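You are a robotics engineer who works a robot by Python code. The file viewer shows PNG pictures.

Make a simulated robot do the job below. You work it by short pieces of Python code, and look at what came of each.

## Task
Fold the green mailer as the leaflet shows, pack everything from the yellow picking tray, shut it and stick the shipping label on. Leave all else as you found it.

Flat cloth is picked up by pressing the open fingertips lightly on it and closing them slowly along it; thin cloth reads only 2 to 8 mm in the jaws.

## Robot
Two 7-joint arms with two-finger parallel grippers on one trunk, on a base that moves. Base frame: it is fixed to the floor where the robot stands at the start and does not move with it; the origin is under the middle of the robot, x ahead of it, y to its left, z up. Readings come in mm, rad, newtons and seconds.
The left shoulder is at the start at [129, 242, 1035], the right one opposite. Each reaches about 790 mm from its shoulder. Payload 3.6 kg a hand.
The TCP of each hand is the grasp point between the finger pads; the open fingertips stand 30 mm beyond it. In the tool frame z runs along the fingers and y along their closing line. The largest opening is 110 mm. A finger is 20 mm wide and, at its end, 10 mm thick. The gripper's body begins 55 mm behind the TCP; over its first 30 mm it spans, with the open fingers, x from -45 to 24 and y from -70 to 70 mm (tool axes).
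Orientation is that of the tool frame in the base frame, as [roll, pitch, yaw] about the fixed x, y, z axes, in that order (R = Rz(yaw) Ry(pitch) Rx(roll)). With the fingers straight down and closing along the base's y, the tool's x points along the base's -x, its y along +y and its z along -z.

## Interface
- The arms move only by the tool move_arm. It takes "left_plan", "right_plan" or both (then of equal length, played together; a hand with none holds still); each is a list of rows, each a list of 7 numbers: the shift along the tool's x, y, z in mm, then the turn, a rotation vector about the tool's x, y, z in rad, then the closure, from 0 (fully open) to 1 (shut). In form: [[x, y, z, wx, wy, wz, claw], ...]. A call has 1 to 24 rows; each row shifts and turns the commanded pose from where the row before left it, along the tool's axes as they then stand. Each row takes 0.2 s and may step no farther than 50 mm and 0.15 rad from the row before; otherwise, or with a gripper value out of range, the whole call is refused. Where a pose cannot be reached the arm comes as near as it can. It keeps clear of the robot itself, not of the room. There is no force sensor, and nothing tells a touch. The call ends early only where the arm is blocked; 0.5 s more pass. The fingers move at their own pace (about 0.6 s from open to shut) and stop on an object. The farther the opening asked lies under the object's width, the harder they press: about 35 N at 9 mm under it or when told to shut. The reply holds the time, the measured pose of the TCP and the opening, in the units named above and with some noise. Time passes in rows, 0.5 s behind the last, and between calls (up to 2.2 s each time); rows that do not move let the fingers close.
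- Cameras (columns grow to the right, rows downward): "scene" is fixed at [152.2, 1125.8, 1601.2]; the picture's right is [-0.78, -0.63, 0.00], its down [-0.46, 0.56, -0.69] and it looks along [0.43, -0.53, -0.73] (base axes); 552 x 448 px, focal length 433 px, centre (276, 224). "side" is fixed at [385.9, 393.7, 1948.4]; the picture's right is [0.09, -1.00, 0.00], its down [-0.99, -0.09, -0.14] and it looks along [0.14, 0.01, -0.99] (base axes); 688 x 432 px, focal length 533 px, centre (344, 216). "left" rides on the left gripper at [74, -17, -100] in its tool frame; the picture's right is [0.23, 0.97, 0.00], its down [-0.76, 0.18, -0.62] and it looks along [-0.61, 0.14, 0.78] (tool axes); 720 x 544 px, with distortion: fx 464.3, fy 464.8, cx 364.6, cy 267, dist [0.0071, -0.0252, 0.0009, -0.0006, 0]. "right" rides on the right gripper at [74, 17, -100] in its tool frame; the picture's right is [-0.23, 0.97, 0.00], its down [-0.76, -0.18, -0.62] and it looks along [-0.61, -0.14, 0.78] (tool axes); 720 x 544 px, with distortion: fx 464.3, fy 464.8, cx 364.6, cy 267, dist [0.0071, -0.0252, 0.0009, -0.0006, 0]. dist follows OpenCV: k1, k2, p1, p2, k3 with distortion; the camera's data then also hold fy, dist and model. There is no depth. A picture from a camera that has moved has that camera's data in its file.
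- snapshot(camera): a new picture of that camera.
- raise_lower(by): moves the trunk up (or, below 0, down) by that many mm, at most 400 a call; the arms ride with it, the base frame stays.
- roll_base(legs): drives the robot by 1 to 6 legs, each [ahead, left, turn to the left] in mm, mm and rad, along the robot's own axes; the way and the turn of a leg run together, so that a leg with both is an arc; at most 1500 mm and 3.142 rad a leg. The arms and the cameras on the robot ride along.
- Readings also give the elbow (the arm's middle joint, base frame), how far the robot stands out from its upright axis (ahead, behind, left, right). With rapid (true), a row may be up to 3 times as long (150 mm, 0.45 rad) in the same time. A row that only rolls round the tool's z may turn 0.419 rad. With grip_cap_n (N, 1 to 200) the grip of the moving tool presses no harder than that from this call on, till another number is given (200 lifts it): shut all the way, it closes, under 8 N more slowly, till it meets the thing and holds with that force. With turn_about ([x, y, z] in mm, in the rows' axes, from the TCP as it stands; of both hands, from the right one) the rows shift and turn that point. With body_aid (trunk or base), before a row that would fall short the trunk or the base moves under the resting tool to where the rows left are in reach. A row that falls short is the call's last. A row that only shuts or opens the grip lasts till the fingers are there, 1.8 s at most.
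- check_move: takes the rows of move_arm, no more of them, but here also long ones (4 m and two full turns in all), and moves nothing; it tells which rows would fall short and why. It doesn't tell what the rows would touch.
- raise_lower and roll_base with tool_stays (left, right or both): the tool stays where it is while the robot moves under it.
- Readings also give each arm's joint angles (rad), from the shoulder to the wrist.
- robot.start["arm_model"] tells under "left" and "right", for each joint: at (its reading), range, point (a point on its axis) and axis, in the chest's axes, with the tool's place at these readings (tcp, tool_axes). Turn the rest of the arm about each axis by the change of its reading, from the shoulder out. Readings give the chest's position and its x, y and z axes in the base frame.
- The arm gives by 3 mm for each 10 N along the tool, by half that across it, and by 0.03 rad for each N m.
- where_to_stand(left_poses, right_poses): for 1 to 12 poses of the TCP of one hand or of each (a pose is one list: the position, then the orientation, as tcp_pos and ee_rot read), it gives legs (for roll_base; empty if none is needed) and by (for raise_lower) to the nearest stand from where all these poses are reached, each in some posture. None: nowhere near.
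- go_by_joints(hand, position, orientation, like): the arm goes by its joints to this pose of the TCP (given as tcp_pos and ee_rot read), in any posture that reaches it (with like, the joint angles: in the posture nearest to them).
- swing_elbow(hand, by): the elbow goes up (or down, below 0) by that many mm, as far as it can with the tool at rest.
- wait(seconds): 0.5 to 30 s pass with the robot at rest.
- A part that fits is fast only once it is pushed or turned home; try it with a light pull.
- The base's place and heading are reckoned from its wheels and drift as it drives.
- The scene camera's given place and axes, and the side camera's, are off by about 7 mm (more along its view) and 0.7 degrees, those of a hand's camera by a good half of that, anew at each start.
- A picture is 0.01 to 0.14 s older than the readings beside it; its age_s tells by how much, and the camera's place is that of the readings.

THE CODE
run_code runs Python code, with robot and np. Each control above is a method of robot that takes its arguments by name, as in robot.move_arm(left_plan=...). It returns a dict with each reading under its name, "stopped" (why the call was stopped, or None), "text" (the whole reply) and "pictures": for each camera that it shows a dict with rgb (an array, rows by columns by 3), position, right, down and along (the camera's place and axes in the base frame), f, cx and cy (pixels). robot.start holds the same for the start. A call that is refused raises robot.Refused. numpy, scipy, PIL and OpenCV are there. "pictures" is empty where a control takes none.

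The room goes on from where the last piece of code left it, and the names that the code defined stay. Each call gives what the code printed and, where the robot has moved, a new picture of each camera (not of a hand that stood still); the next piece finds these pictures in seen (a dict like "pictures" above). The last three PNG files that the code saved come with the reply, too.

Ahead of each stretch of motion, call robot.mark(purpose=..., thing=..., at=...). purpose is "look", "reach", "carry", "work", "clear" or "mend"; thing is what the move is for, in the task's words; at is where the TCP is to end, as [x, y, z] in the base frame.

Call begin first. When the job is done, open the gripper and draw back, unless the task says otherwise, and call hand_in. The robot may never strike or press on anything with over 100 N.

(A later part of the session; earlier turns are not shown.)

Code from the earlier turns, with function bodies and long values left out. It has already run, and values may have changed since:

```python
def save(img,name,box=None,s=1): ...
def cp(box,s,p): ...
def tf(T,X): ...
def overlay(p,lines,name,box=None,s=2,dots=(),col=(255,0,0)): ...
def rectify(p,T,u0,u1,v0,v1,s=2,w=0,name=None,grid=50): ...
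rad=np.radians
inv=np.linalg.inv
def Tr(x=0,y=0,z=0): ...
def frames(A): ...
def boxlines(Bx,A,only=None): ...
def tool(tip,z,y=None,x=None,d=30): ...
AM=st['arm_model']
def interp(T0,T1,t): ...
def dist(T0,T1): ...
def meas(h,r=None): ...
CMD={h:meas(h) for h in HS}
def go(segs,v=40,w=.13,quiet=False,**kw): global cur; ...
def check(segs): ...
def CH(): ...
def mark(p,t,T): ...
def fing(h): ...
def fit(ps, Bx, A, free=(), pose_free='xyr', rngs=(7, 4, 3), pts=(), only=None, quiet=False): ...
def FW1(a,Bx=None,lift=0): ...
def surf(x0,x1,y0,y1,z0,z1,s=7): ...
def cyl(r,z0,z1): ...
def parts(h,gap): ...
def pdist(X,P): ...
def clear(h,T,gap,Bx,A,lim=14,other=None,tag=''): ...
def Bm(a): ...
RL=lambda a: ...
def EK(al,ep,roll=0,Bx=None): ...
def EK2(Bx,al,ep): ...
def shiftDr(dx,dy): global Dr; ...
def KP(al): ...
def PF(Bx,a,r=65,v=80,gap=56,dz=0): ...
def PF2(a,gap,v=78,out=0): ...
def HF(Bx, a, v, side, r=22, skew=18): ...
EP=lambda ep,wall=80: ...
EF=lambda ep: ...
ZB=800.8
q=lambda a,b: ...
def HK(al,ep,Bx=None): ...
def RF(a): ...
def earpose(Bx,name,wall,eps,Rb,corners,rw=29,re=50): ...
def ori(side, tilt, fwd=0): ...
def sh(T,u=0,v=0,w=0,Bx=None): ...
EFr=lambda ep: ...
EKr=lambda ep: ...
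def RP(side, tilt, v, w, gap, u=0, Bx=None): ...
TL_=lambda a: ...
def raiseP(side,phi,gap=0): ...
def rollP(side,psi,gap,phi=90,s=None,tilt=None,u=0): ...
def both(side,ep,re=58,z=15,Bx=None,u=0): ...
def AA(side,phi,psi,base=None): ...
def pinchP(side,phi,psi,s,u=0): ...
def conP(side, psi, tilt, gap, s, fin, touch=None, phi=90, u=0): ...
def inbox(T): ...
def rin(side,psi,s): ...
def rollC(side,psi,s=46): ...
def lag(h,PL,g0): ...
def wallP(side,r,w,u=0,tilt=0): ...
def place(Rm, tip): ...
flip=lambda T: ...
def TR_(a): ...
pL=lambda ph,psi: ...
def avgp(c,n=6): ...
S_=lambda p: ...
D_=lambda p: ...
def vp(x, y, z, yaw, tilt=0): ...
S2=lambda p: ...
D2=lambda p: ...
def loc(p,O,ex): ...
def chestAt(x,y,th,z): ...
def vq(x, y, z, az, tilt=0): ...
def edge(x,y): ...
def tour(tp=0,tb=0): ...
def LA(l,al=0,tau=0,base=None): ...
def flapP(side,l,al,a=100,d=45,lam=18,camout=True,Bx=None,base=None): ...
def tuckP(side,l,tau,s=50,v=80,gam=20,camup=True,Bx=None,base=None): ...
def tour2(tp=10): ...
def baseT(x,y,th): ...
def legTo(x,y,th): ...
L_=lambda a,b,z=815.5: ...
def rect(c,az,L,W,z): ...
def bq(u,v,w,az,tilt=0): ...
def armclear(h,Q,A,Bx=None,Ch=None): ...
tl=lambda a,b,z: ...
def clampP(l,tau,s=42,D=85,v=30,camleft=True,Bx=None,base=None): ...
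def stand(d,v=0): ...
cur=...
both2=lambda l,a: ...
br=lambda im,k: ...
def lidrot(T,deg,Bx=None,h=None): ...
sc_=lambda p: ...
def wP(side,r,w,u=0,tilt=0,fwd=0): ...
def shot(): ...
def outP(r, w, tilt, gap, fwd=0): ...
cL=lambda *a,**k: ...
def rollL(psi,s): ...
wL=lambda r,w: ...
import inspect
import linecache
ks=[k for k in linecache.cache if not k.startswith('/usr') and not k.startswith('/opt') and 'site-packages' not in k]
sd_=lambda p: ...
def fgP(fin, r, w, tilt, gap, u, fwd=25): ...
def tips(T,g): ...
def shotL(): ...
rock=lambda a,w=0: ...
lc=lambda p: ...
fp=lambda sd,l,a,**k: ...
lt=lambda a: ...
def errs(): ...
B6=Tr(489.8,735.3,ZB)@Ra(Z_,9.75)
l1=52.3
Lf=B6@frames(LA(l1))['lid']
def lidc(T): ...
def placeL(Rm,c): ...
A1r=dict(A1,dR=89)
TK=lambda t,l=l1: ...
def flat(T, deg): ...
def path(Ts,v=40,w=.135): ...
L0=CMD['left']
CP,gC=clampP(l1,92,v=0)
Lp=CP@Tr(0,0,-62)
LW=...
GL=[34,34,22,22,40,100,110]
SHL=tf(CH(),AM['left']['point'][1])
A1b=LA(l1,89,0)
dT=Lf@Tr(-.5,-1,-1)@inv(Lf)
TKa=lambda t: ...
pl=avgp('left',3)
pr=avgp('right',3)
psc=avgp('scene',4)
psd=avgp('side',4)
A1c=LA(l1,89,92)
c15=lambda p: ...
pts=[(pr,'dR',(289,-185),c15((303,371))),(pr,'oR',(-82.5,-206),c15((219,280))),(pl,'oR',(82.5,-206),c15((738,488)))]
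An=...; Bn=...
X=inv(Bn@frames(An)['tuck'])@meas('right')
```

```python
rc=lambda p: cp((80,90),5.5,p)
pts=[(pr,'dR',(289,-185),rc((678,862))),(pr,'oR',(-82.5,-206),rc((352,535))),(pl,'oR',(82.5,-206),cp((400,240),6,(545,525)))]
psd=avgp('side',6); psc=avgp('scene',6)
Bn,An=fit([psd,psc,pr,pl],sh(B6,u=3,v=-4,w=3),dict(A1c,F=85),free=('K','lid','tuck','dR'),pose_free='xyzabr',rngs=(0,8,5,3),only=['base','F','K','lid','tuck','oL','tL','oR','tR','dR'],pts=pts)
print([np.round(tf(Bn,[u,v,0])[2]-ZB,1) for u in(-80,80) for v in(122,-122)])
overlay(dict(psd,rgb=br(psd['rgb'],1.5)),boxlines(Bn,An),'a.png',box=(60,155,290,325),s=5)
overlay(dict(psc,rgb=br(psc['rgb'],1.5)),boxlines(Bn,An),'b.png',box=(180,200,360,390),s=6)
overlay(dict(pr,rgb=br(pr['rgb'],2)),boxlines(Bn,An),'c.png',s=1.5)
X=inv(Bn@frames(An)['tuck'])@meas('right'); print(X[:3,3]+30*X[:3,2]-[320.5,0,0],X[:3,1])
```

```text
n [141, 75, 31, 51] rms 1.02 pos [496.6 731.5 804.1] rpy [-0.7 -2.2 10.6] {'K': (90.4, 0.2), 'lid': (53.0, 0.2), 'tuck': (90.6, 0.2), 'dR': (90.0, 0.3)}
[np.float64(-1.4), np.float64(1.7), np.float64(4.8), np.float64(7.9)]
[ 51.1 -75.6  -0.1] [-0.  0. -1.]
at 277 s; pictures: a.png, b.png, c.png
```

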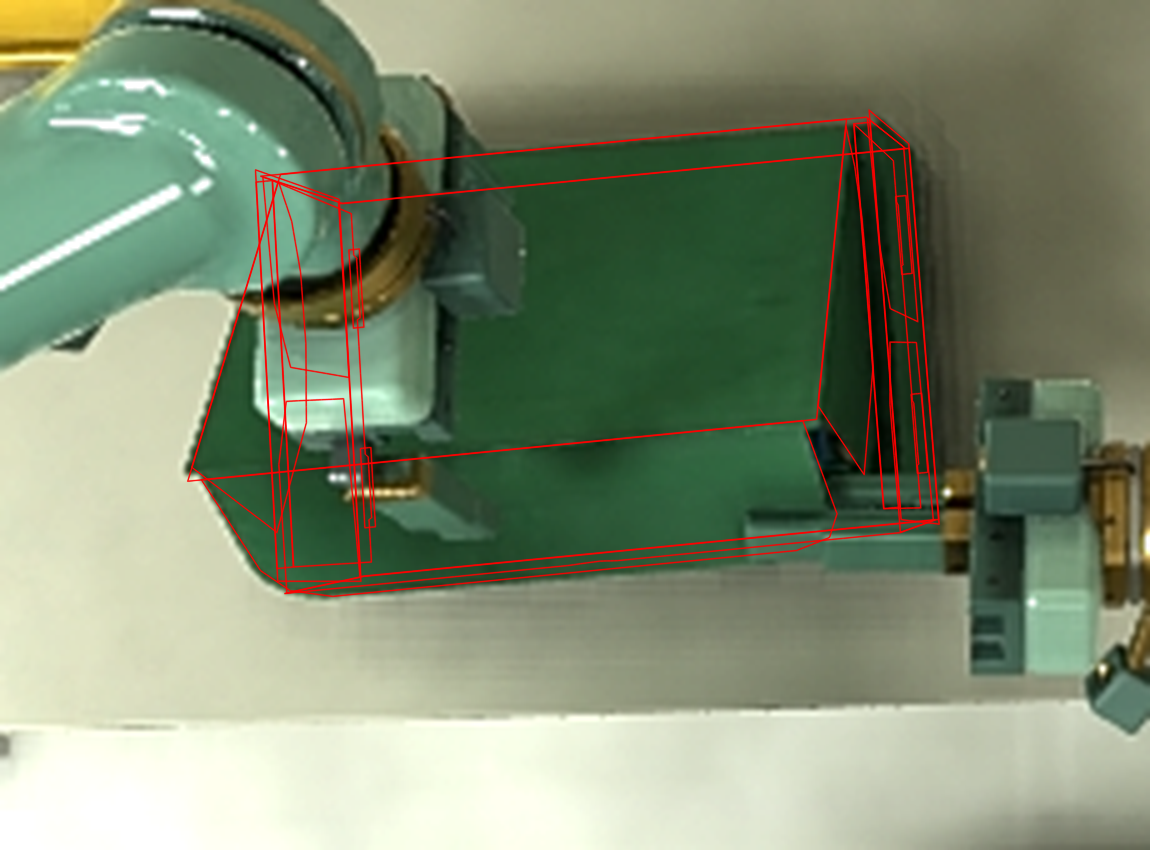

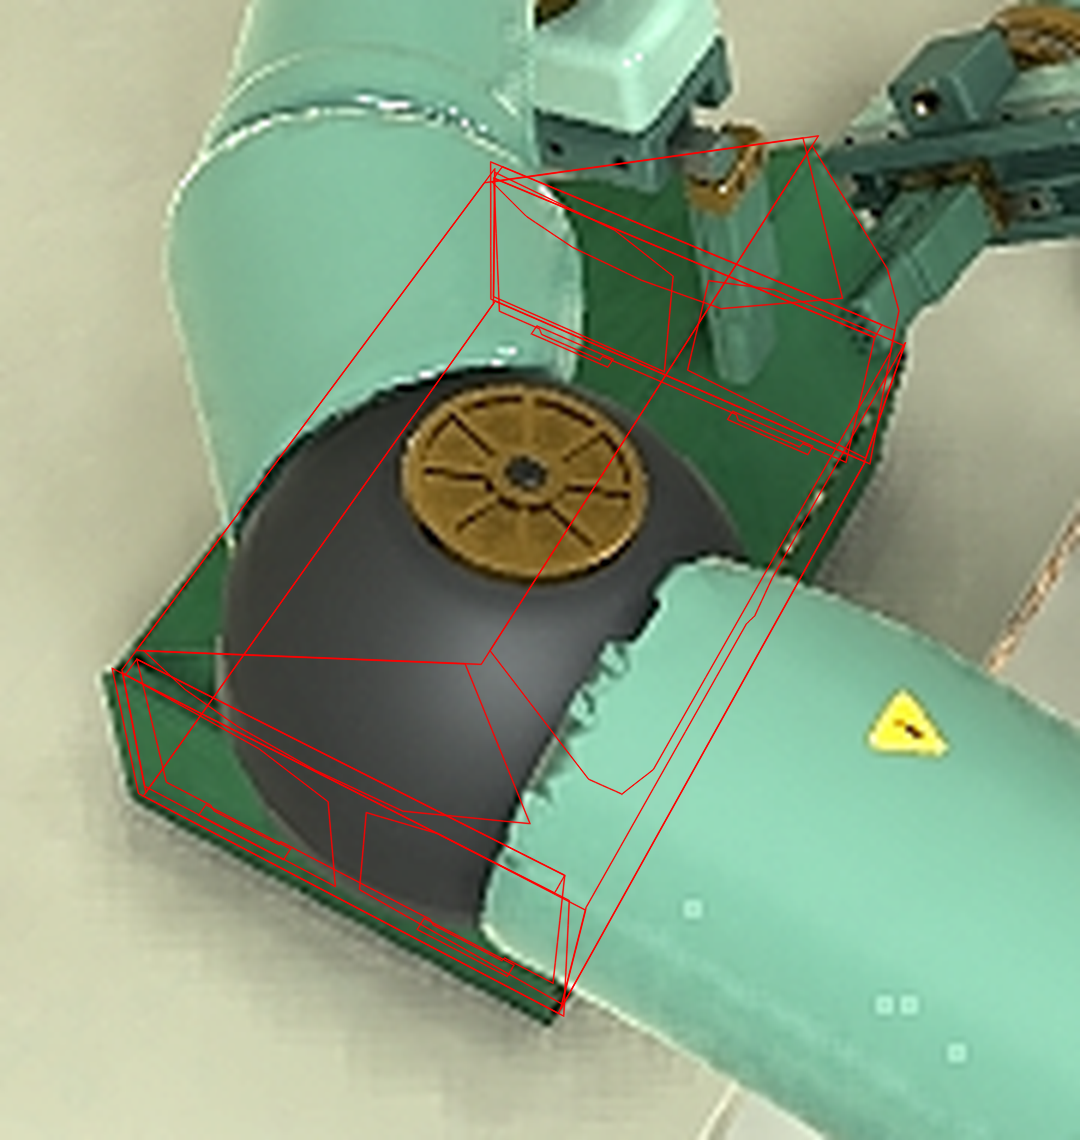

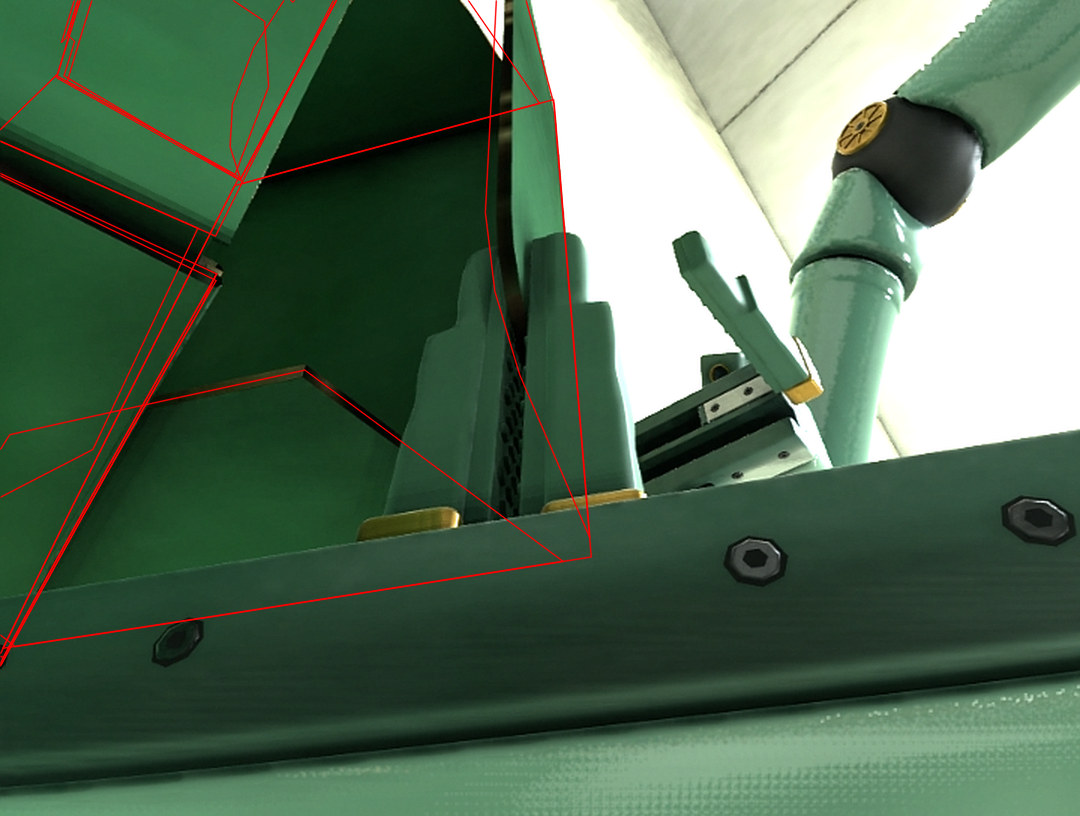

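```python
def CPa(l,t): T,g=clampP(l,t,v=-5); return dT@T,g
T92,g92=CPa(l1,92)
mark('reach','lid and tuck of the green mailer',T92)
go([{'left':T92@Tr(0,0,-20),'n':1},{'left':T92,'n':2},{'lg':g92-1.5,'n':1}],v=45)
pr0=avgp('right',2)
Rb_=TKa(92); sgn=np.sign(Rb_[:3,1]@(B6[:3,:3]@np.array([-1,0,1.])))
mark('clear','tuck of the green mailer',Rb_@Tr(0,sgn*4,-52))
go([{'rg':13,'right':Rb_@Tr(0,sgn*2,0),'n':1},{'right':Rb_@Tr(0,sgn*2.5,-18),'n':1},{'right':Rb_@Tr(0,sgn*4,-52),'n':1}],v=45)
pl=avgp('left',3); pr=avgp('right',3); psc=avgp('scene',4); psd=avgp('side',4)
overlay(dict(pr,rgb=br(pr['rgb'],2)),boxlines(B6,A1c),'b.png',s=1.5)
overlay(dict(pl,rgb=br(pl['rgb'],2)),boxlines(B6,A1c),'c.png',s=1.5)
overlay(dict(psd,rgb=br(psd['rgb'],1.5)),boxlines(B6,A1c),'a.png',box=(60,155,290,325),s=5)
```

```text
rows 4
t 278.2 stopped: None chest z 1199.2
  left [472.9 725.4 966.9] err [ 0.4 -0.9  0.7] [ 0.1 -0.2  0.1] gap 95.4 q [1.71, 0.07, -1.72, 1.21, 2.35, -1.82, 0.12] elb [ 316.  953. 1192.]
  right [432.2 613.7 933.6] err [-0.8  0.5 -0.8] [-0.1  0.2  0.2] gap 2.3 q [1.14, 0.89, -1.73, 1.6, 0.01, 1.05, 1.03] elb [ 300.  240. 1075.]
rows 3
t 279.3 stopped: None chest z 1200.0
  left [472.8 725.1 966.9] err [ 0.3 -1.2  0.7] [ 0.1 -0.2  0.1] gap 94.9 q [1.7, 0.07, -1.72, 1.2, 2.35, -1.82, 0.12] elb [ 316.  953. 1192.]
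  right [432.8 561.7 931.5] err [-1.5  0.5  0.8] [-0.1  0.2  0.2] gap 13.1 q [1.15, 0.98, -1.76, 1.57, -0.06, 1.21, 1.0] elb [ 282.  220. 1091.]
at 279 s; pictures: scene, right, left, side, b.png, c.png, a.png
```

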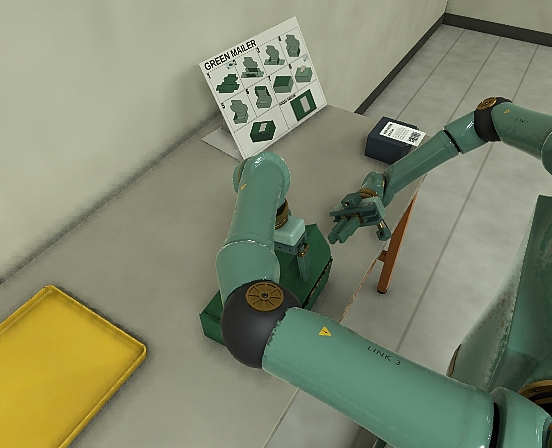

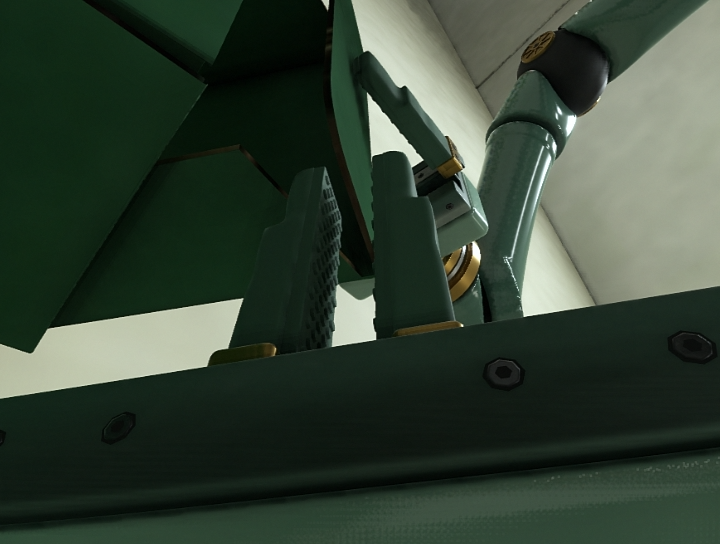

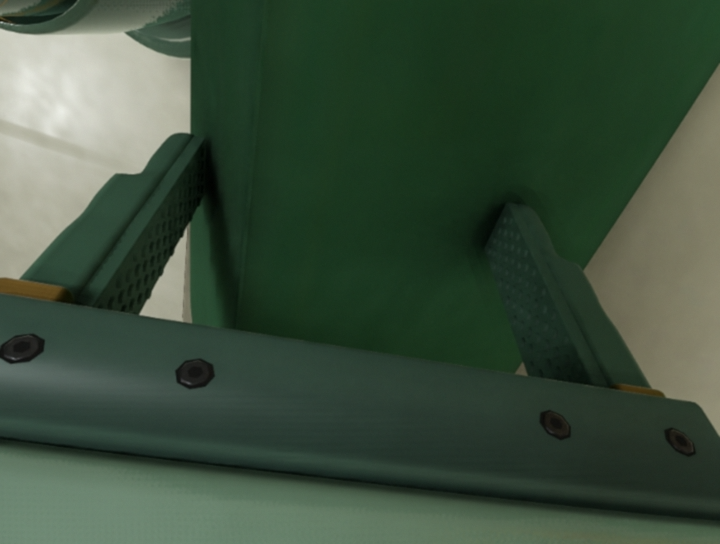

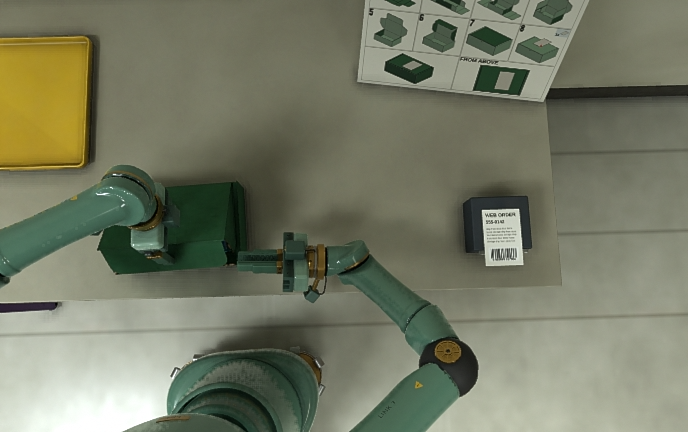

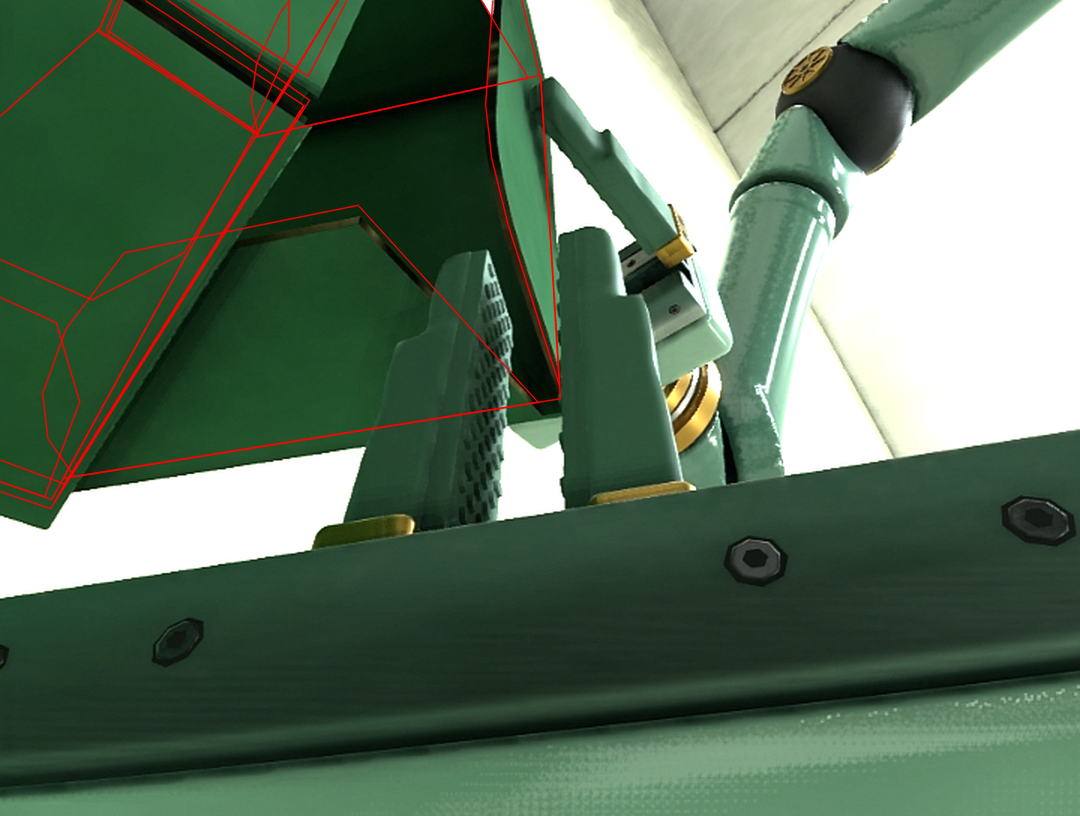

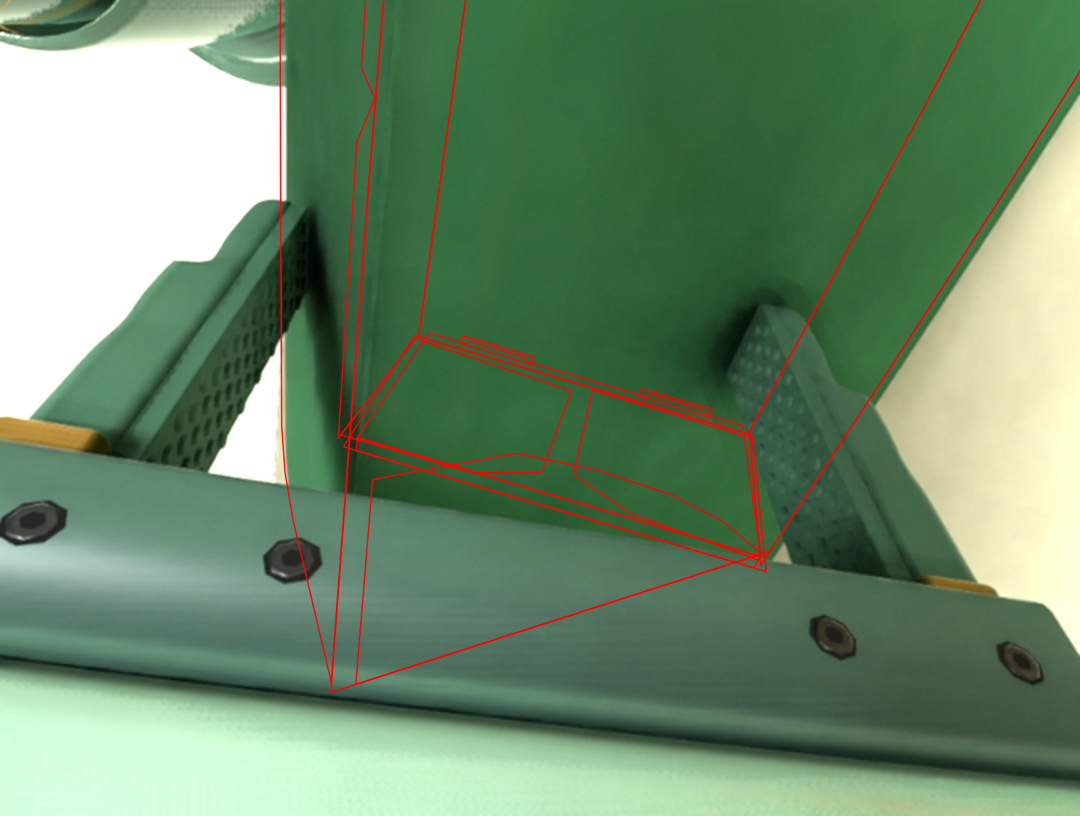

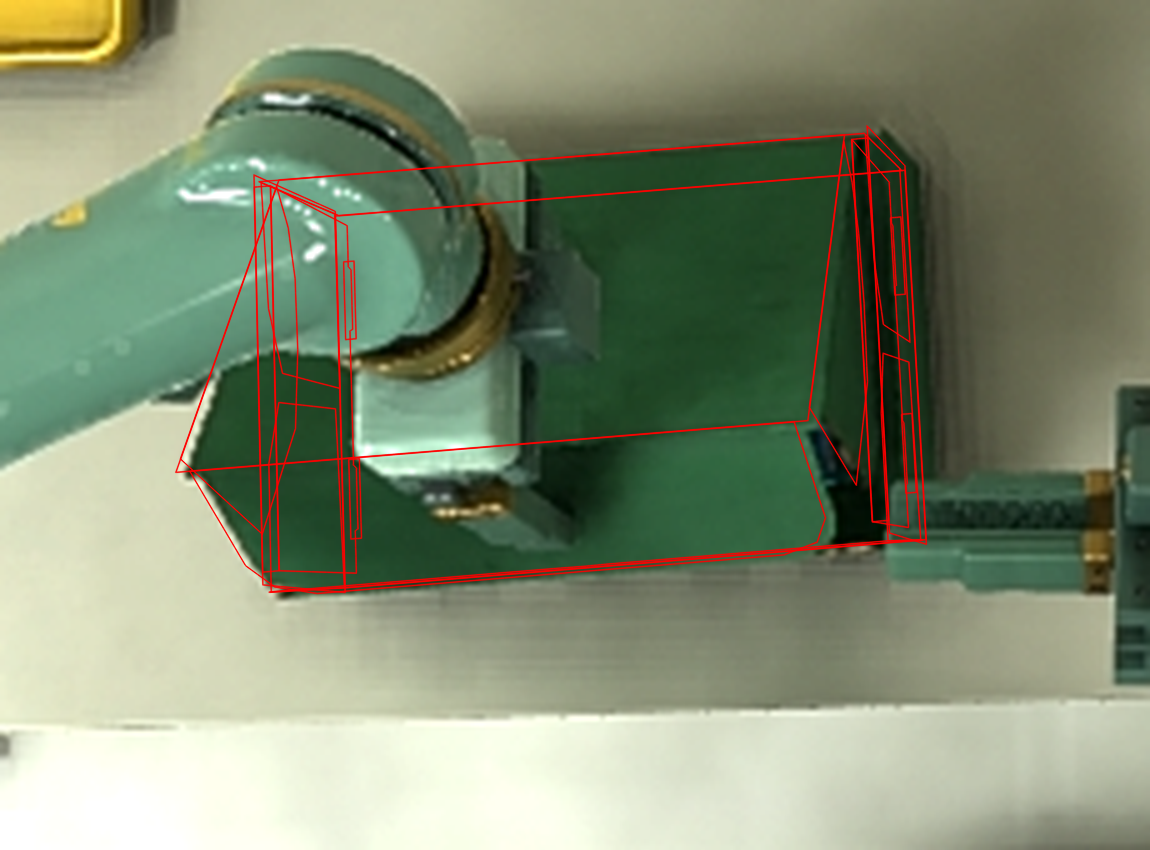

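```python
PLc=[CPa(l,t) for l,t in ((52.5,97),(53.2,102),(54.5,106),(56.5,109),(58,109))]
print([(inbox(T).tolist(),round(g,1)) for T,g in PLc])
mark('work','lid and tuck of the green mailer',PLc[-1][0])
PLc=[(T,g-1) for T,g in PLc]
gs=[g92-1.5,PLc[0][1],PLc[1][1],PLc[3][1],PLc[3][1]]
go([{'left':T,'lg':g,'n':1} for (T,_),g in zip(PLc,gs)])
pl=avgp('left',3); pr=avgp('right',3); psc=avgp('scene',4); psd=avgp('side',5)
A1d=LA(58,89,109); Bq=sh(B6,v=-4)
overlay(dict(pr,rgb=br(pr['rgb'],2.5)),boxlines(Bq,A1d),'b.png',s=1.5)
save(br(psd['rgb'],2),'a.png',box=(80,215,280,295),s=6)
overlay(dict(pl,rgb=br(pl['rgb'],2)),boxlines(Bq,A1d),'c.png',s=1.5)
```

```text
[([-22.5, -6.0, 134.5], 92.0), ([-21.6, -6.0, 132.3], 88.6), ([-21.3, -6.0, 129.4], 85.8), ([-21.9, -6.0, 125.5], 83.6), ([-23.0, -6.0, 122.8], 83.6)]
rows 5
t 280.8 stopped: None chest z 1199.9
  left [467.8 723.2 953.8] err [-1.3 -2.4  0.2] [-0.   0.   0.1] gap 84.1 q [1.7, 0.12, -1.74, 1.37, 2.14, -1.69, 0.2] elb [ 312.  970. 1191.]
  right [432.8 561.4 931.1] err [-1.5  0.2  0.4] [-0.1  0.2  0.2] gap 13.1 q [1.15, 0.98, -1.75, 1.57, -0.06, 1.21, 1.0] elb [ 285.  219. 1092.]
at 281 s; pictures: scene, left, side, b.png, a.png, c.png
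```

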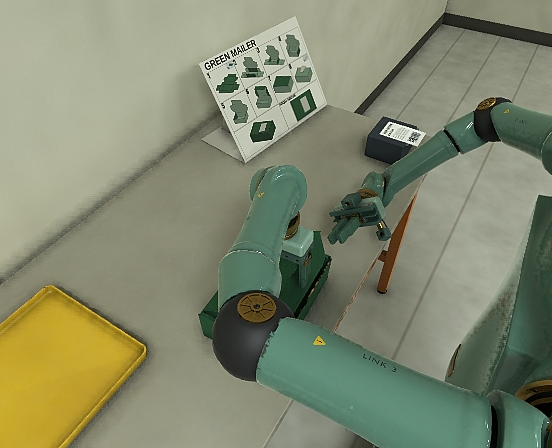

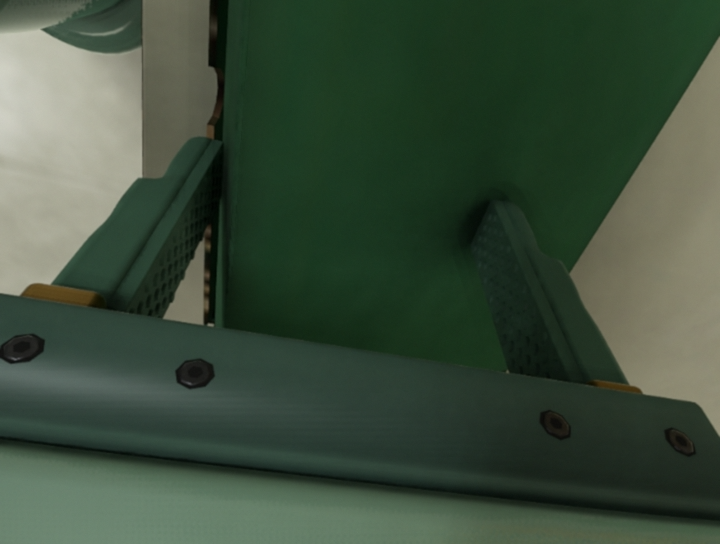

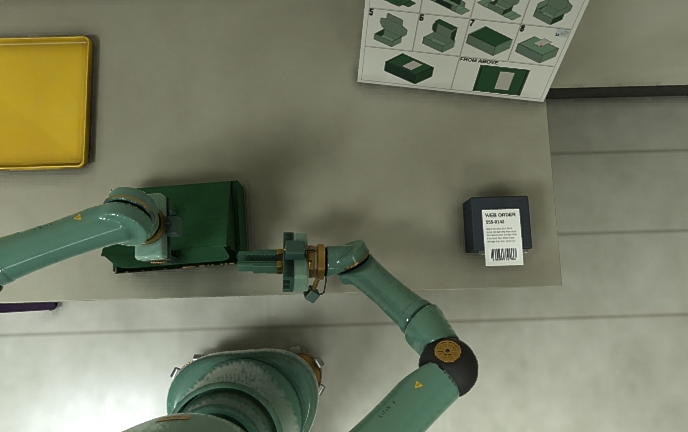

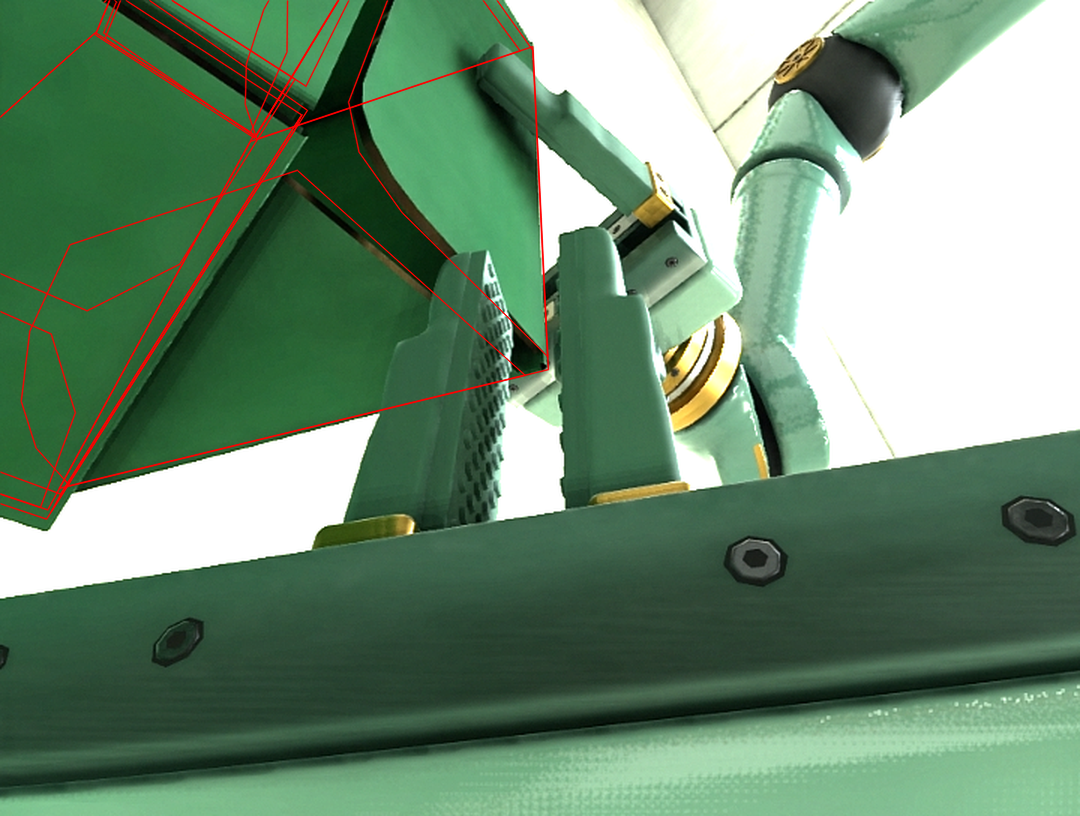

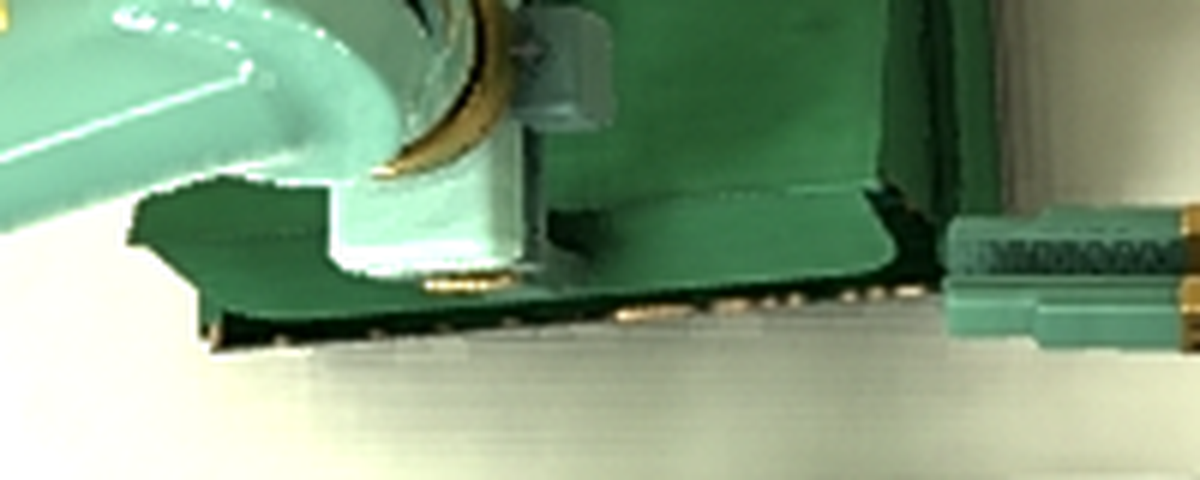

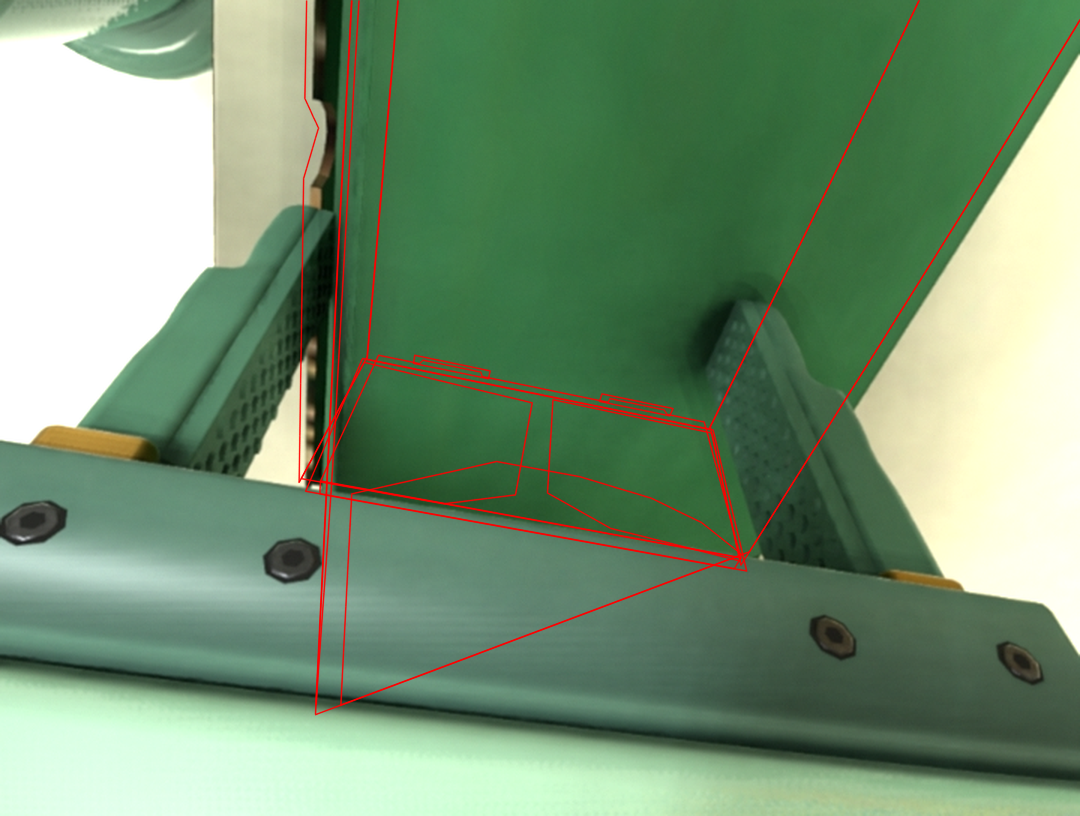

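```python
PLd=[CPa(l,t) for l,t in ((61,109),(64.5,109),(68.5,109))]
mark('work','lid and tuck of the green mailer',PLd[-1][0])
go([{'left':T,'n':1} for T,g in PLd])
pl=avgp('left',3); pr=avgp('right',3); psc=avgp('scene',4); psd=avgp('side',5)
A1d=LA(68.5,89,109)
overlay(dict(pr,rgb=br(pr['rgb'],2.5)),boxlines(Bq,A1d),'b.png',s=1.5)
save(br(psd['rgb'],2),'a.png',box=(80,215,280,295),s=6)
print(tips(meas('left'),84))
```

```text
rows 3
t 281.8 stopped: None chest z 1202.1
  left [457.6 722.  932.7] err [-0.4 -1.7 -1. ] [ 0.  -0.2 -0.1] gap 84.1 q [1.7, 0.16, -1.82, 1.57, 1.86, -1.54, 0.34] elb [ 311.  981. 1188.]
  right [432.5 561.4 931.3] err [-1.8  0.2  0.6] [-0.1  0.2  0.2] gap 13.1 q [1.14, 0.98, -1.76, 1.56, -0.06, 1.22, 0.99] elb [ 283.  222. 1089.]
[[-70.8, -7.6, 95.7], [12.2, -7.7, 108.8]]
at 282 s; pictures: scene, left, side, b.png, a.png
```

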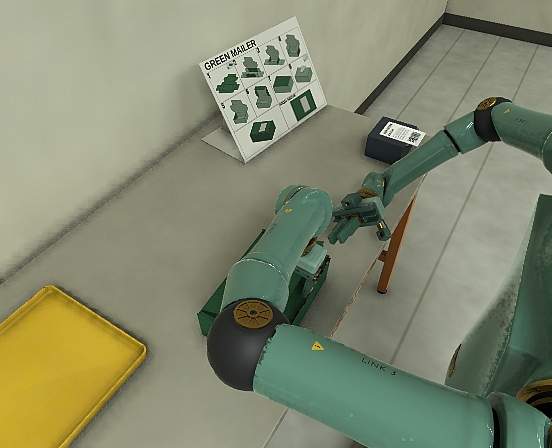

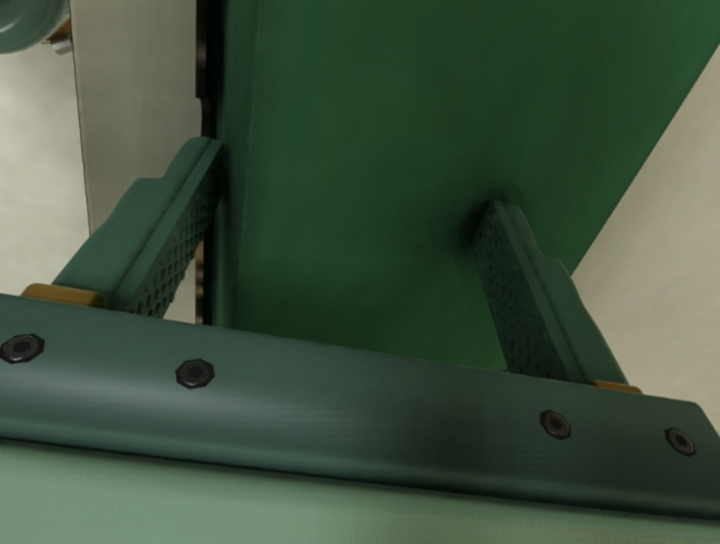

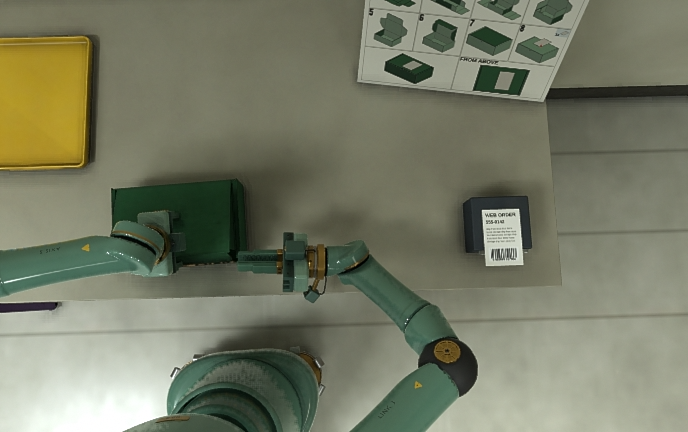

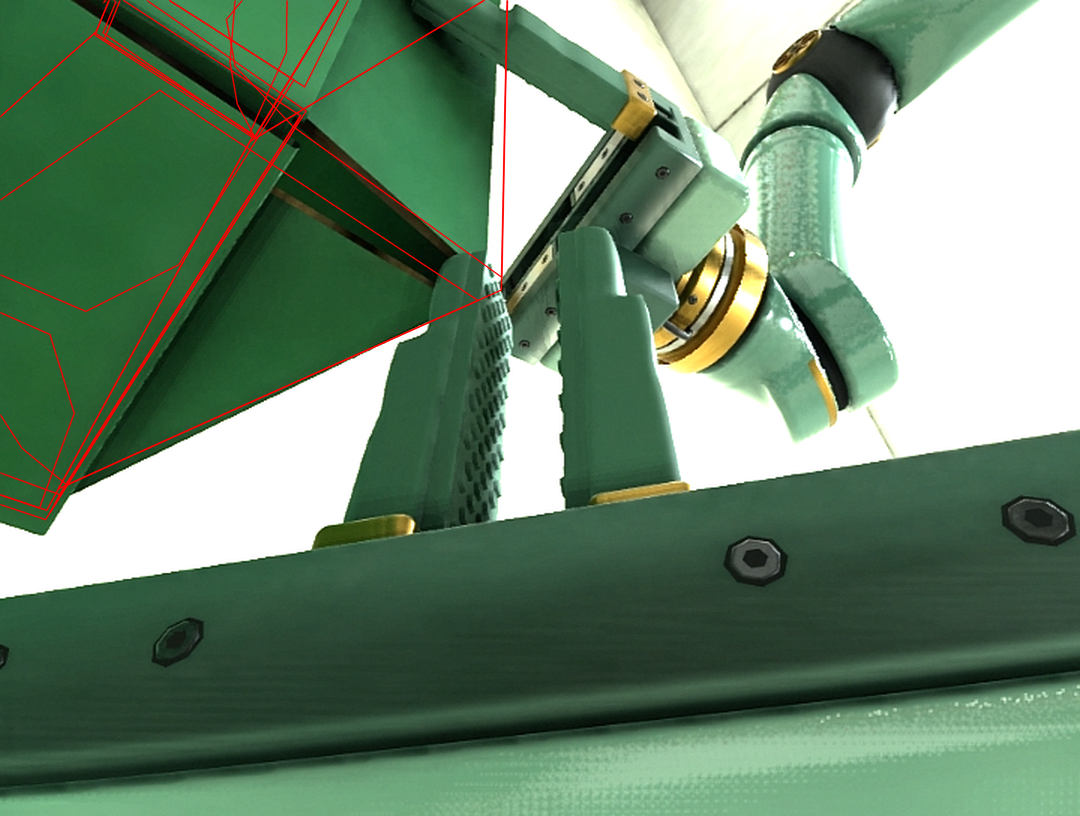

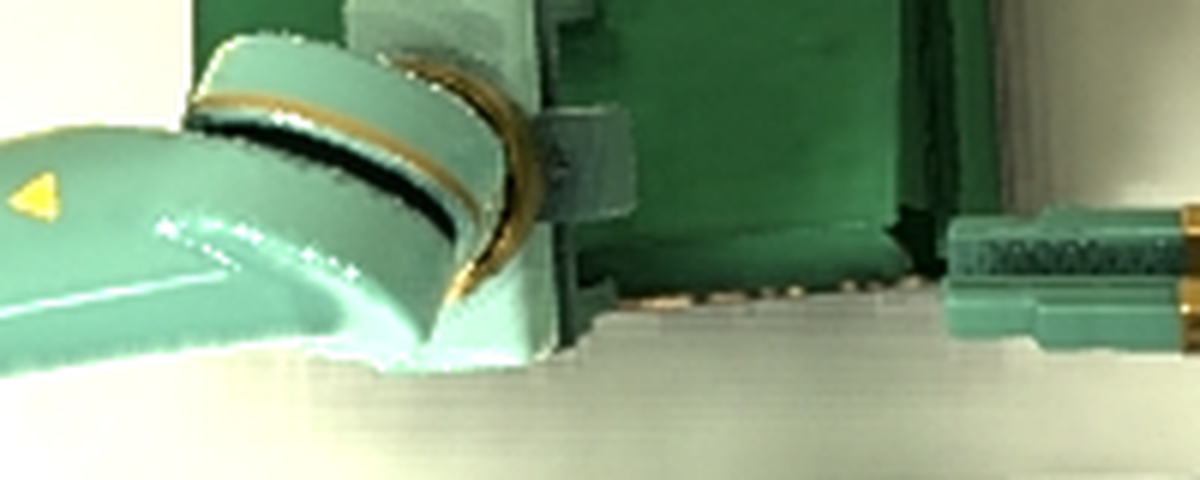

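```python
def rearP(u,w,pit,gap,v=-6):
    z=np.array([np.sin(rad(pit)),0,-np.cos(rad(pit))]); T=tool((0,0,0),z,x=(0,1,0)); yr=T[:3,1]*np.sign(T[0,1])
    T[:3,3]=np.array([u,v,w])-yr*gap/2-30*z; return B6@T
print(tips(rearP(12.2,108.8,9,84),84),tips(CMD['left'],84),np.degrees(dist(rearP(12.2,108.8,9,84),CMD['left'])[1]))
PLe=[(rearP(*a),a[3]) for a in ((12,108,6.5,97),(11.5,106,4,110),(9.8,98,2,110),(8.3,89,0,110),(7.6,82,0,110),(7.6,78,0,110))]
mark('work','lid of the green mailer',PLe[-1][0])
go(lag('left',PLe,83))
print(tips(meas('left'),110))
pl=avgp('left',3); pr=avgp('right',3); psc=avgp('scene',4); psd=avgp('side',5)
save(br(pl['rgb'],2),'c.png',s=1.5); save(br(psd['rgb'],2),'a.png',box=(80,160,280,295),s=6)
```

```text
[[-70.8, -6.0, 95.7], [12.2, -6.0, 108.8]] [[-70.2, -6.0, 96.8], [12.8, -6.0, 109.6]] 0.24672859248542414
rows 7
t 283.4 stopped: None chest z 1202.2
  left [443.8 720.9 911.4] err [-0.3 -0.5  2.6] [ 0.3 -0.8 -0.1] gap 110.0 q [1.65, 0.14, -1.81, 1.49, 1.98, -1.57, 0.26] elb [ 310.  976. 1176.]
  right [433.5 560.4 930.9] err [-0.8 -0.8  0.2] [-0.1  0.1  0.2] gap 13.1 q [1.14, 0.98, -1.76, 1.56, -0.06, 1.22, 0.99] elb [ 284.  219. 1088.]
[[-102.3, -6.3, 79.8], [7.7, -6.4, 81.4]]
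at 283 s; pictures: scene, left, side, c.png, a.png
```

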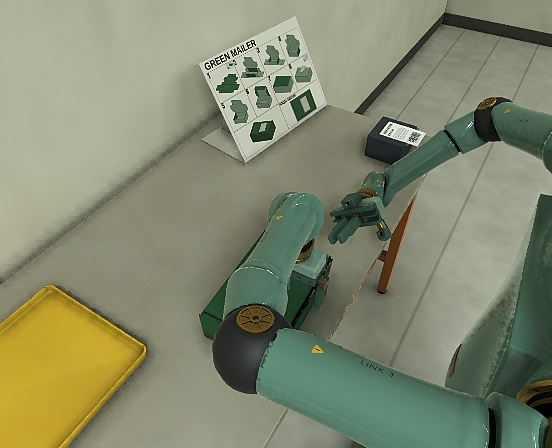

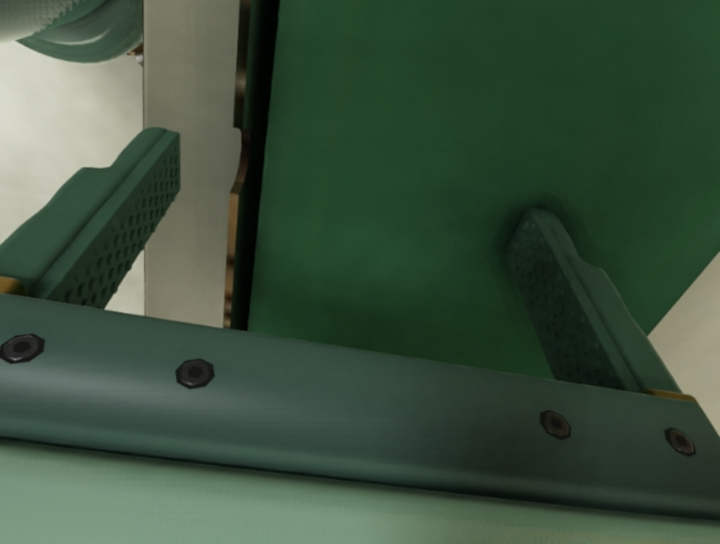

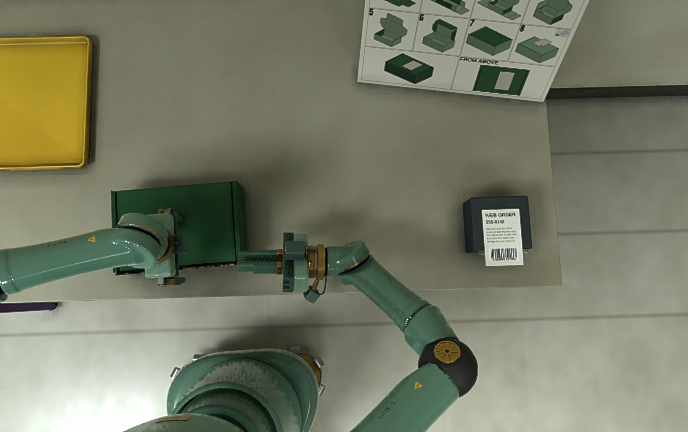

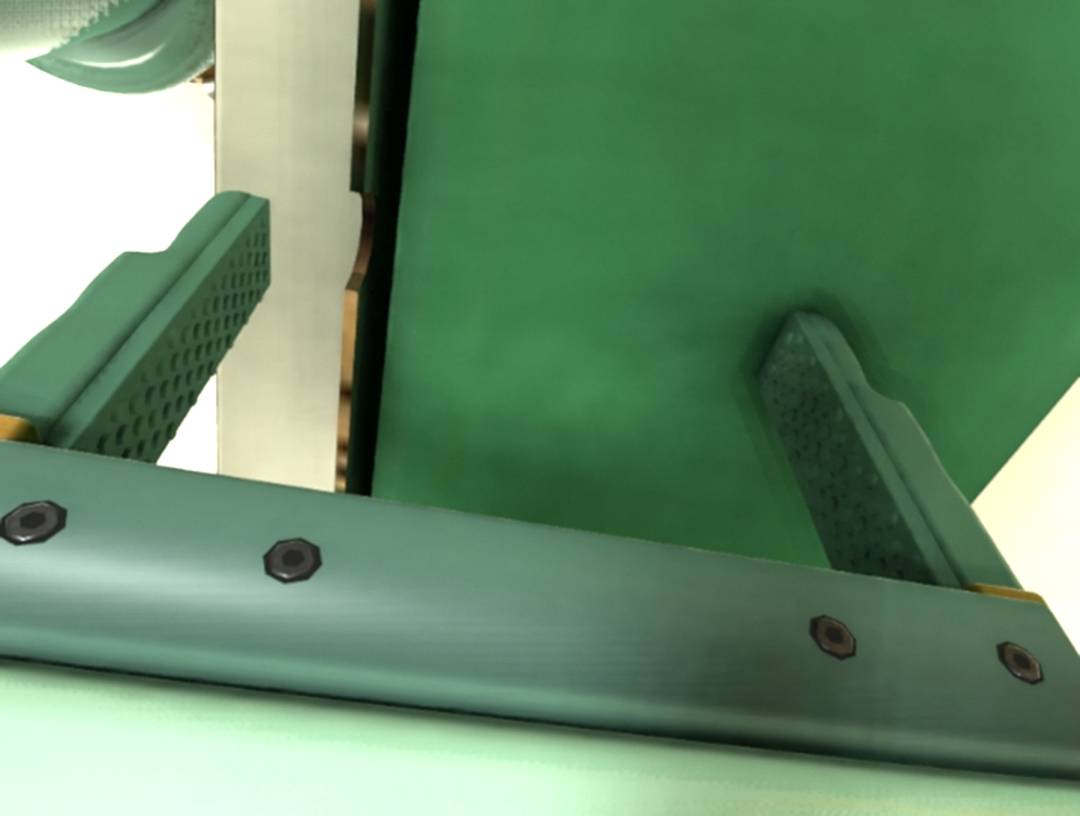

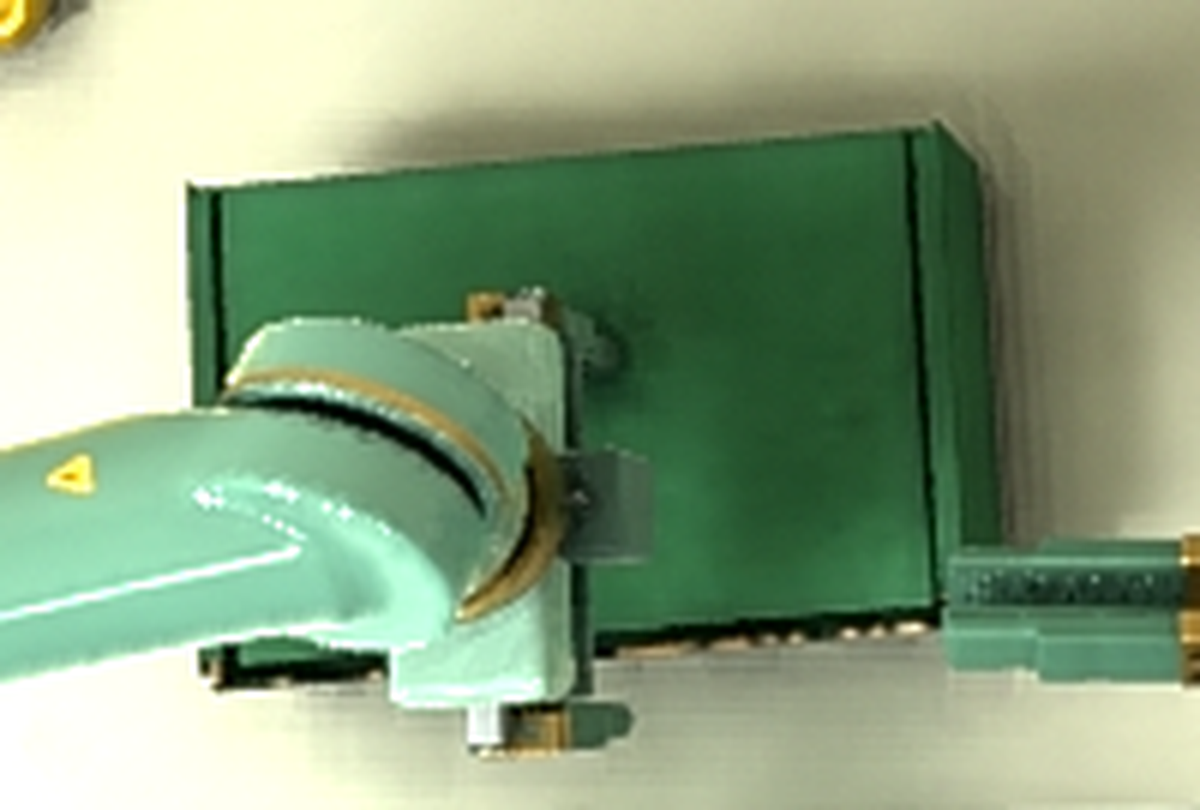

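```python
psc=avgp('scene',10); psd=avgp('side',10)
save(br(psc['rgb'],1.3),'a.png',box=(355,105,445,175),s=12)
save(br(psd['rgb'],1.2),'b.png',box=(452,185,542,275),s=11)
save(psd['rgb'],'c.png',box=(355,0,595,110),s=5)
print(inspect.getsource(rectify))
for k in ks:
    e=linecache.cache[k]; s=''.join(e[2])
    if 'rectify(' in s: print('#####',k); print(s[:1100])
```

```text
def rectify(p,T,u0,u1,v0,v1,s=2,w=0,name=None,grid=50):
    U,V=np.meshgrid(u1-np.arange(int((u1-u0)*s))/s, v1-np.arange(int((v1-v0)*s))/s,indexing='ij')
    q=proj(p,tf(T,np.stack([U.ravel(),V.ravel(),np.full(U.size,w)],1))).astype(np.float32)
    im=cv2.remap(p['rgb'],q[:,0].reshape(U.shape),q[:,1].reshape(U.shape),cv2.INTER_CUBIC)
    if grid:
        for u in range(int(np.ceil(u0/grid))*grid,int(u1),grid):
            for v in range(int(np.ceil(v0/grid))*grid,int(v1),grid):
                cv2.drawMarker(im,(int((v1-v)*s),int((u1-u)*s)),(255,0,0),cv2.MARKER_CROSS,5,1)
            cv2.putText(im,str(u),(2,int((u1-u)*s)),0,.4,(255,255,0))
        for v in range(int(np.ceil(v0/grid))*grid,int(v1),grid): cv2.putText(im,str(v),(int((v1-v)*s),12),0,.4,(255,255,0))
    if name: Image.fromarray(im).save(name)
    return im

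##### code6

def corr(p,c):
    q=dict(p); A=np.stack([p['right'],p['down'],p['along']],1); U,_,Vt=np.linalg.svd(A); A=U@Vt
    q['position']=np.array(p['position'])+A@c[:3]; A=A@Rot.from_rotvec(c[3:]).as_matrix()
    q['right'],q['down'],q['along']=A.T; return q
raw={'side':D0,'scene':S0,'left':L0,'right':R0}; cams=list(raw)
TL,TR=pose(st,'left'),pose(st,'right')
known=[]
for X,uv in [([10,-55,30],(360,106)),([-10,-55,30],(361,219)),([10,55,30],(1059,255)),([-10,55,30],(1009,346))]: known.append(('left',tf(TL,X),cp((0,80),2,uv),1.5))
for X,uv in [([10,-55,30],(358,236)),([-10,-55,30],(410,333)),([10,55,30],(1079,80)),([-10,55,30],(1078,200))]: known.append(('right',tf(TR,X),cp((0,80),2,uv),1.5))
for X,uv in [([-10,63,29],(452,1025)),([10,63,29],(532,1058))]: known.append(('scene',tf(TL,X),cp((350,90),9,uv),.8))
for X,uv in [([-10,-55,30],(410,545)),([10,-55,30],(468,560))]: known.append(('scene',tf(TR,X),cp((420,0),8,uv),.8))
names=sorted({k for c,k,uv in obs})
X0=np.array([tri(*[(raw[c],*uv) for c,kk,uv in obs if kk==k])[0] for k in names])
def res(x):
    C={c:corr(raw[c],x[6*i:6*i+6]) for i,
at 283 s; pictures: a.png, b.png, c.png
```

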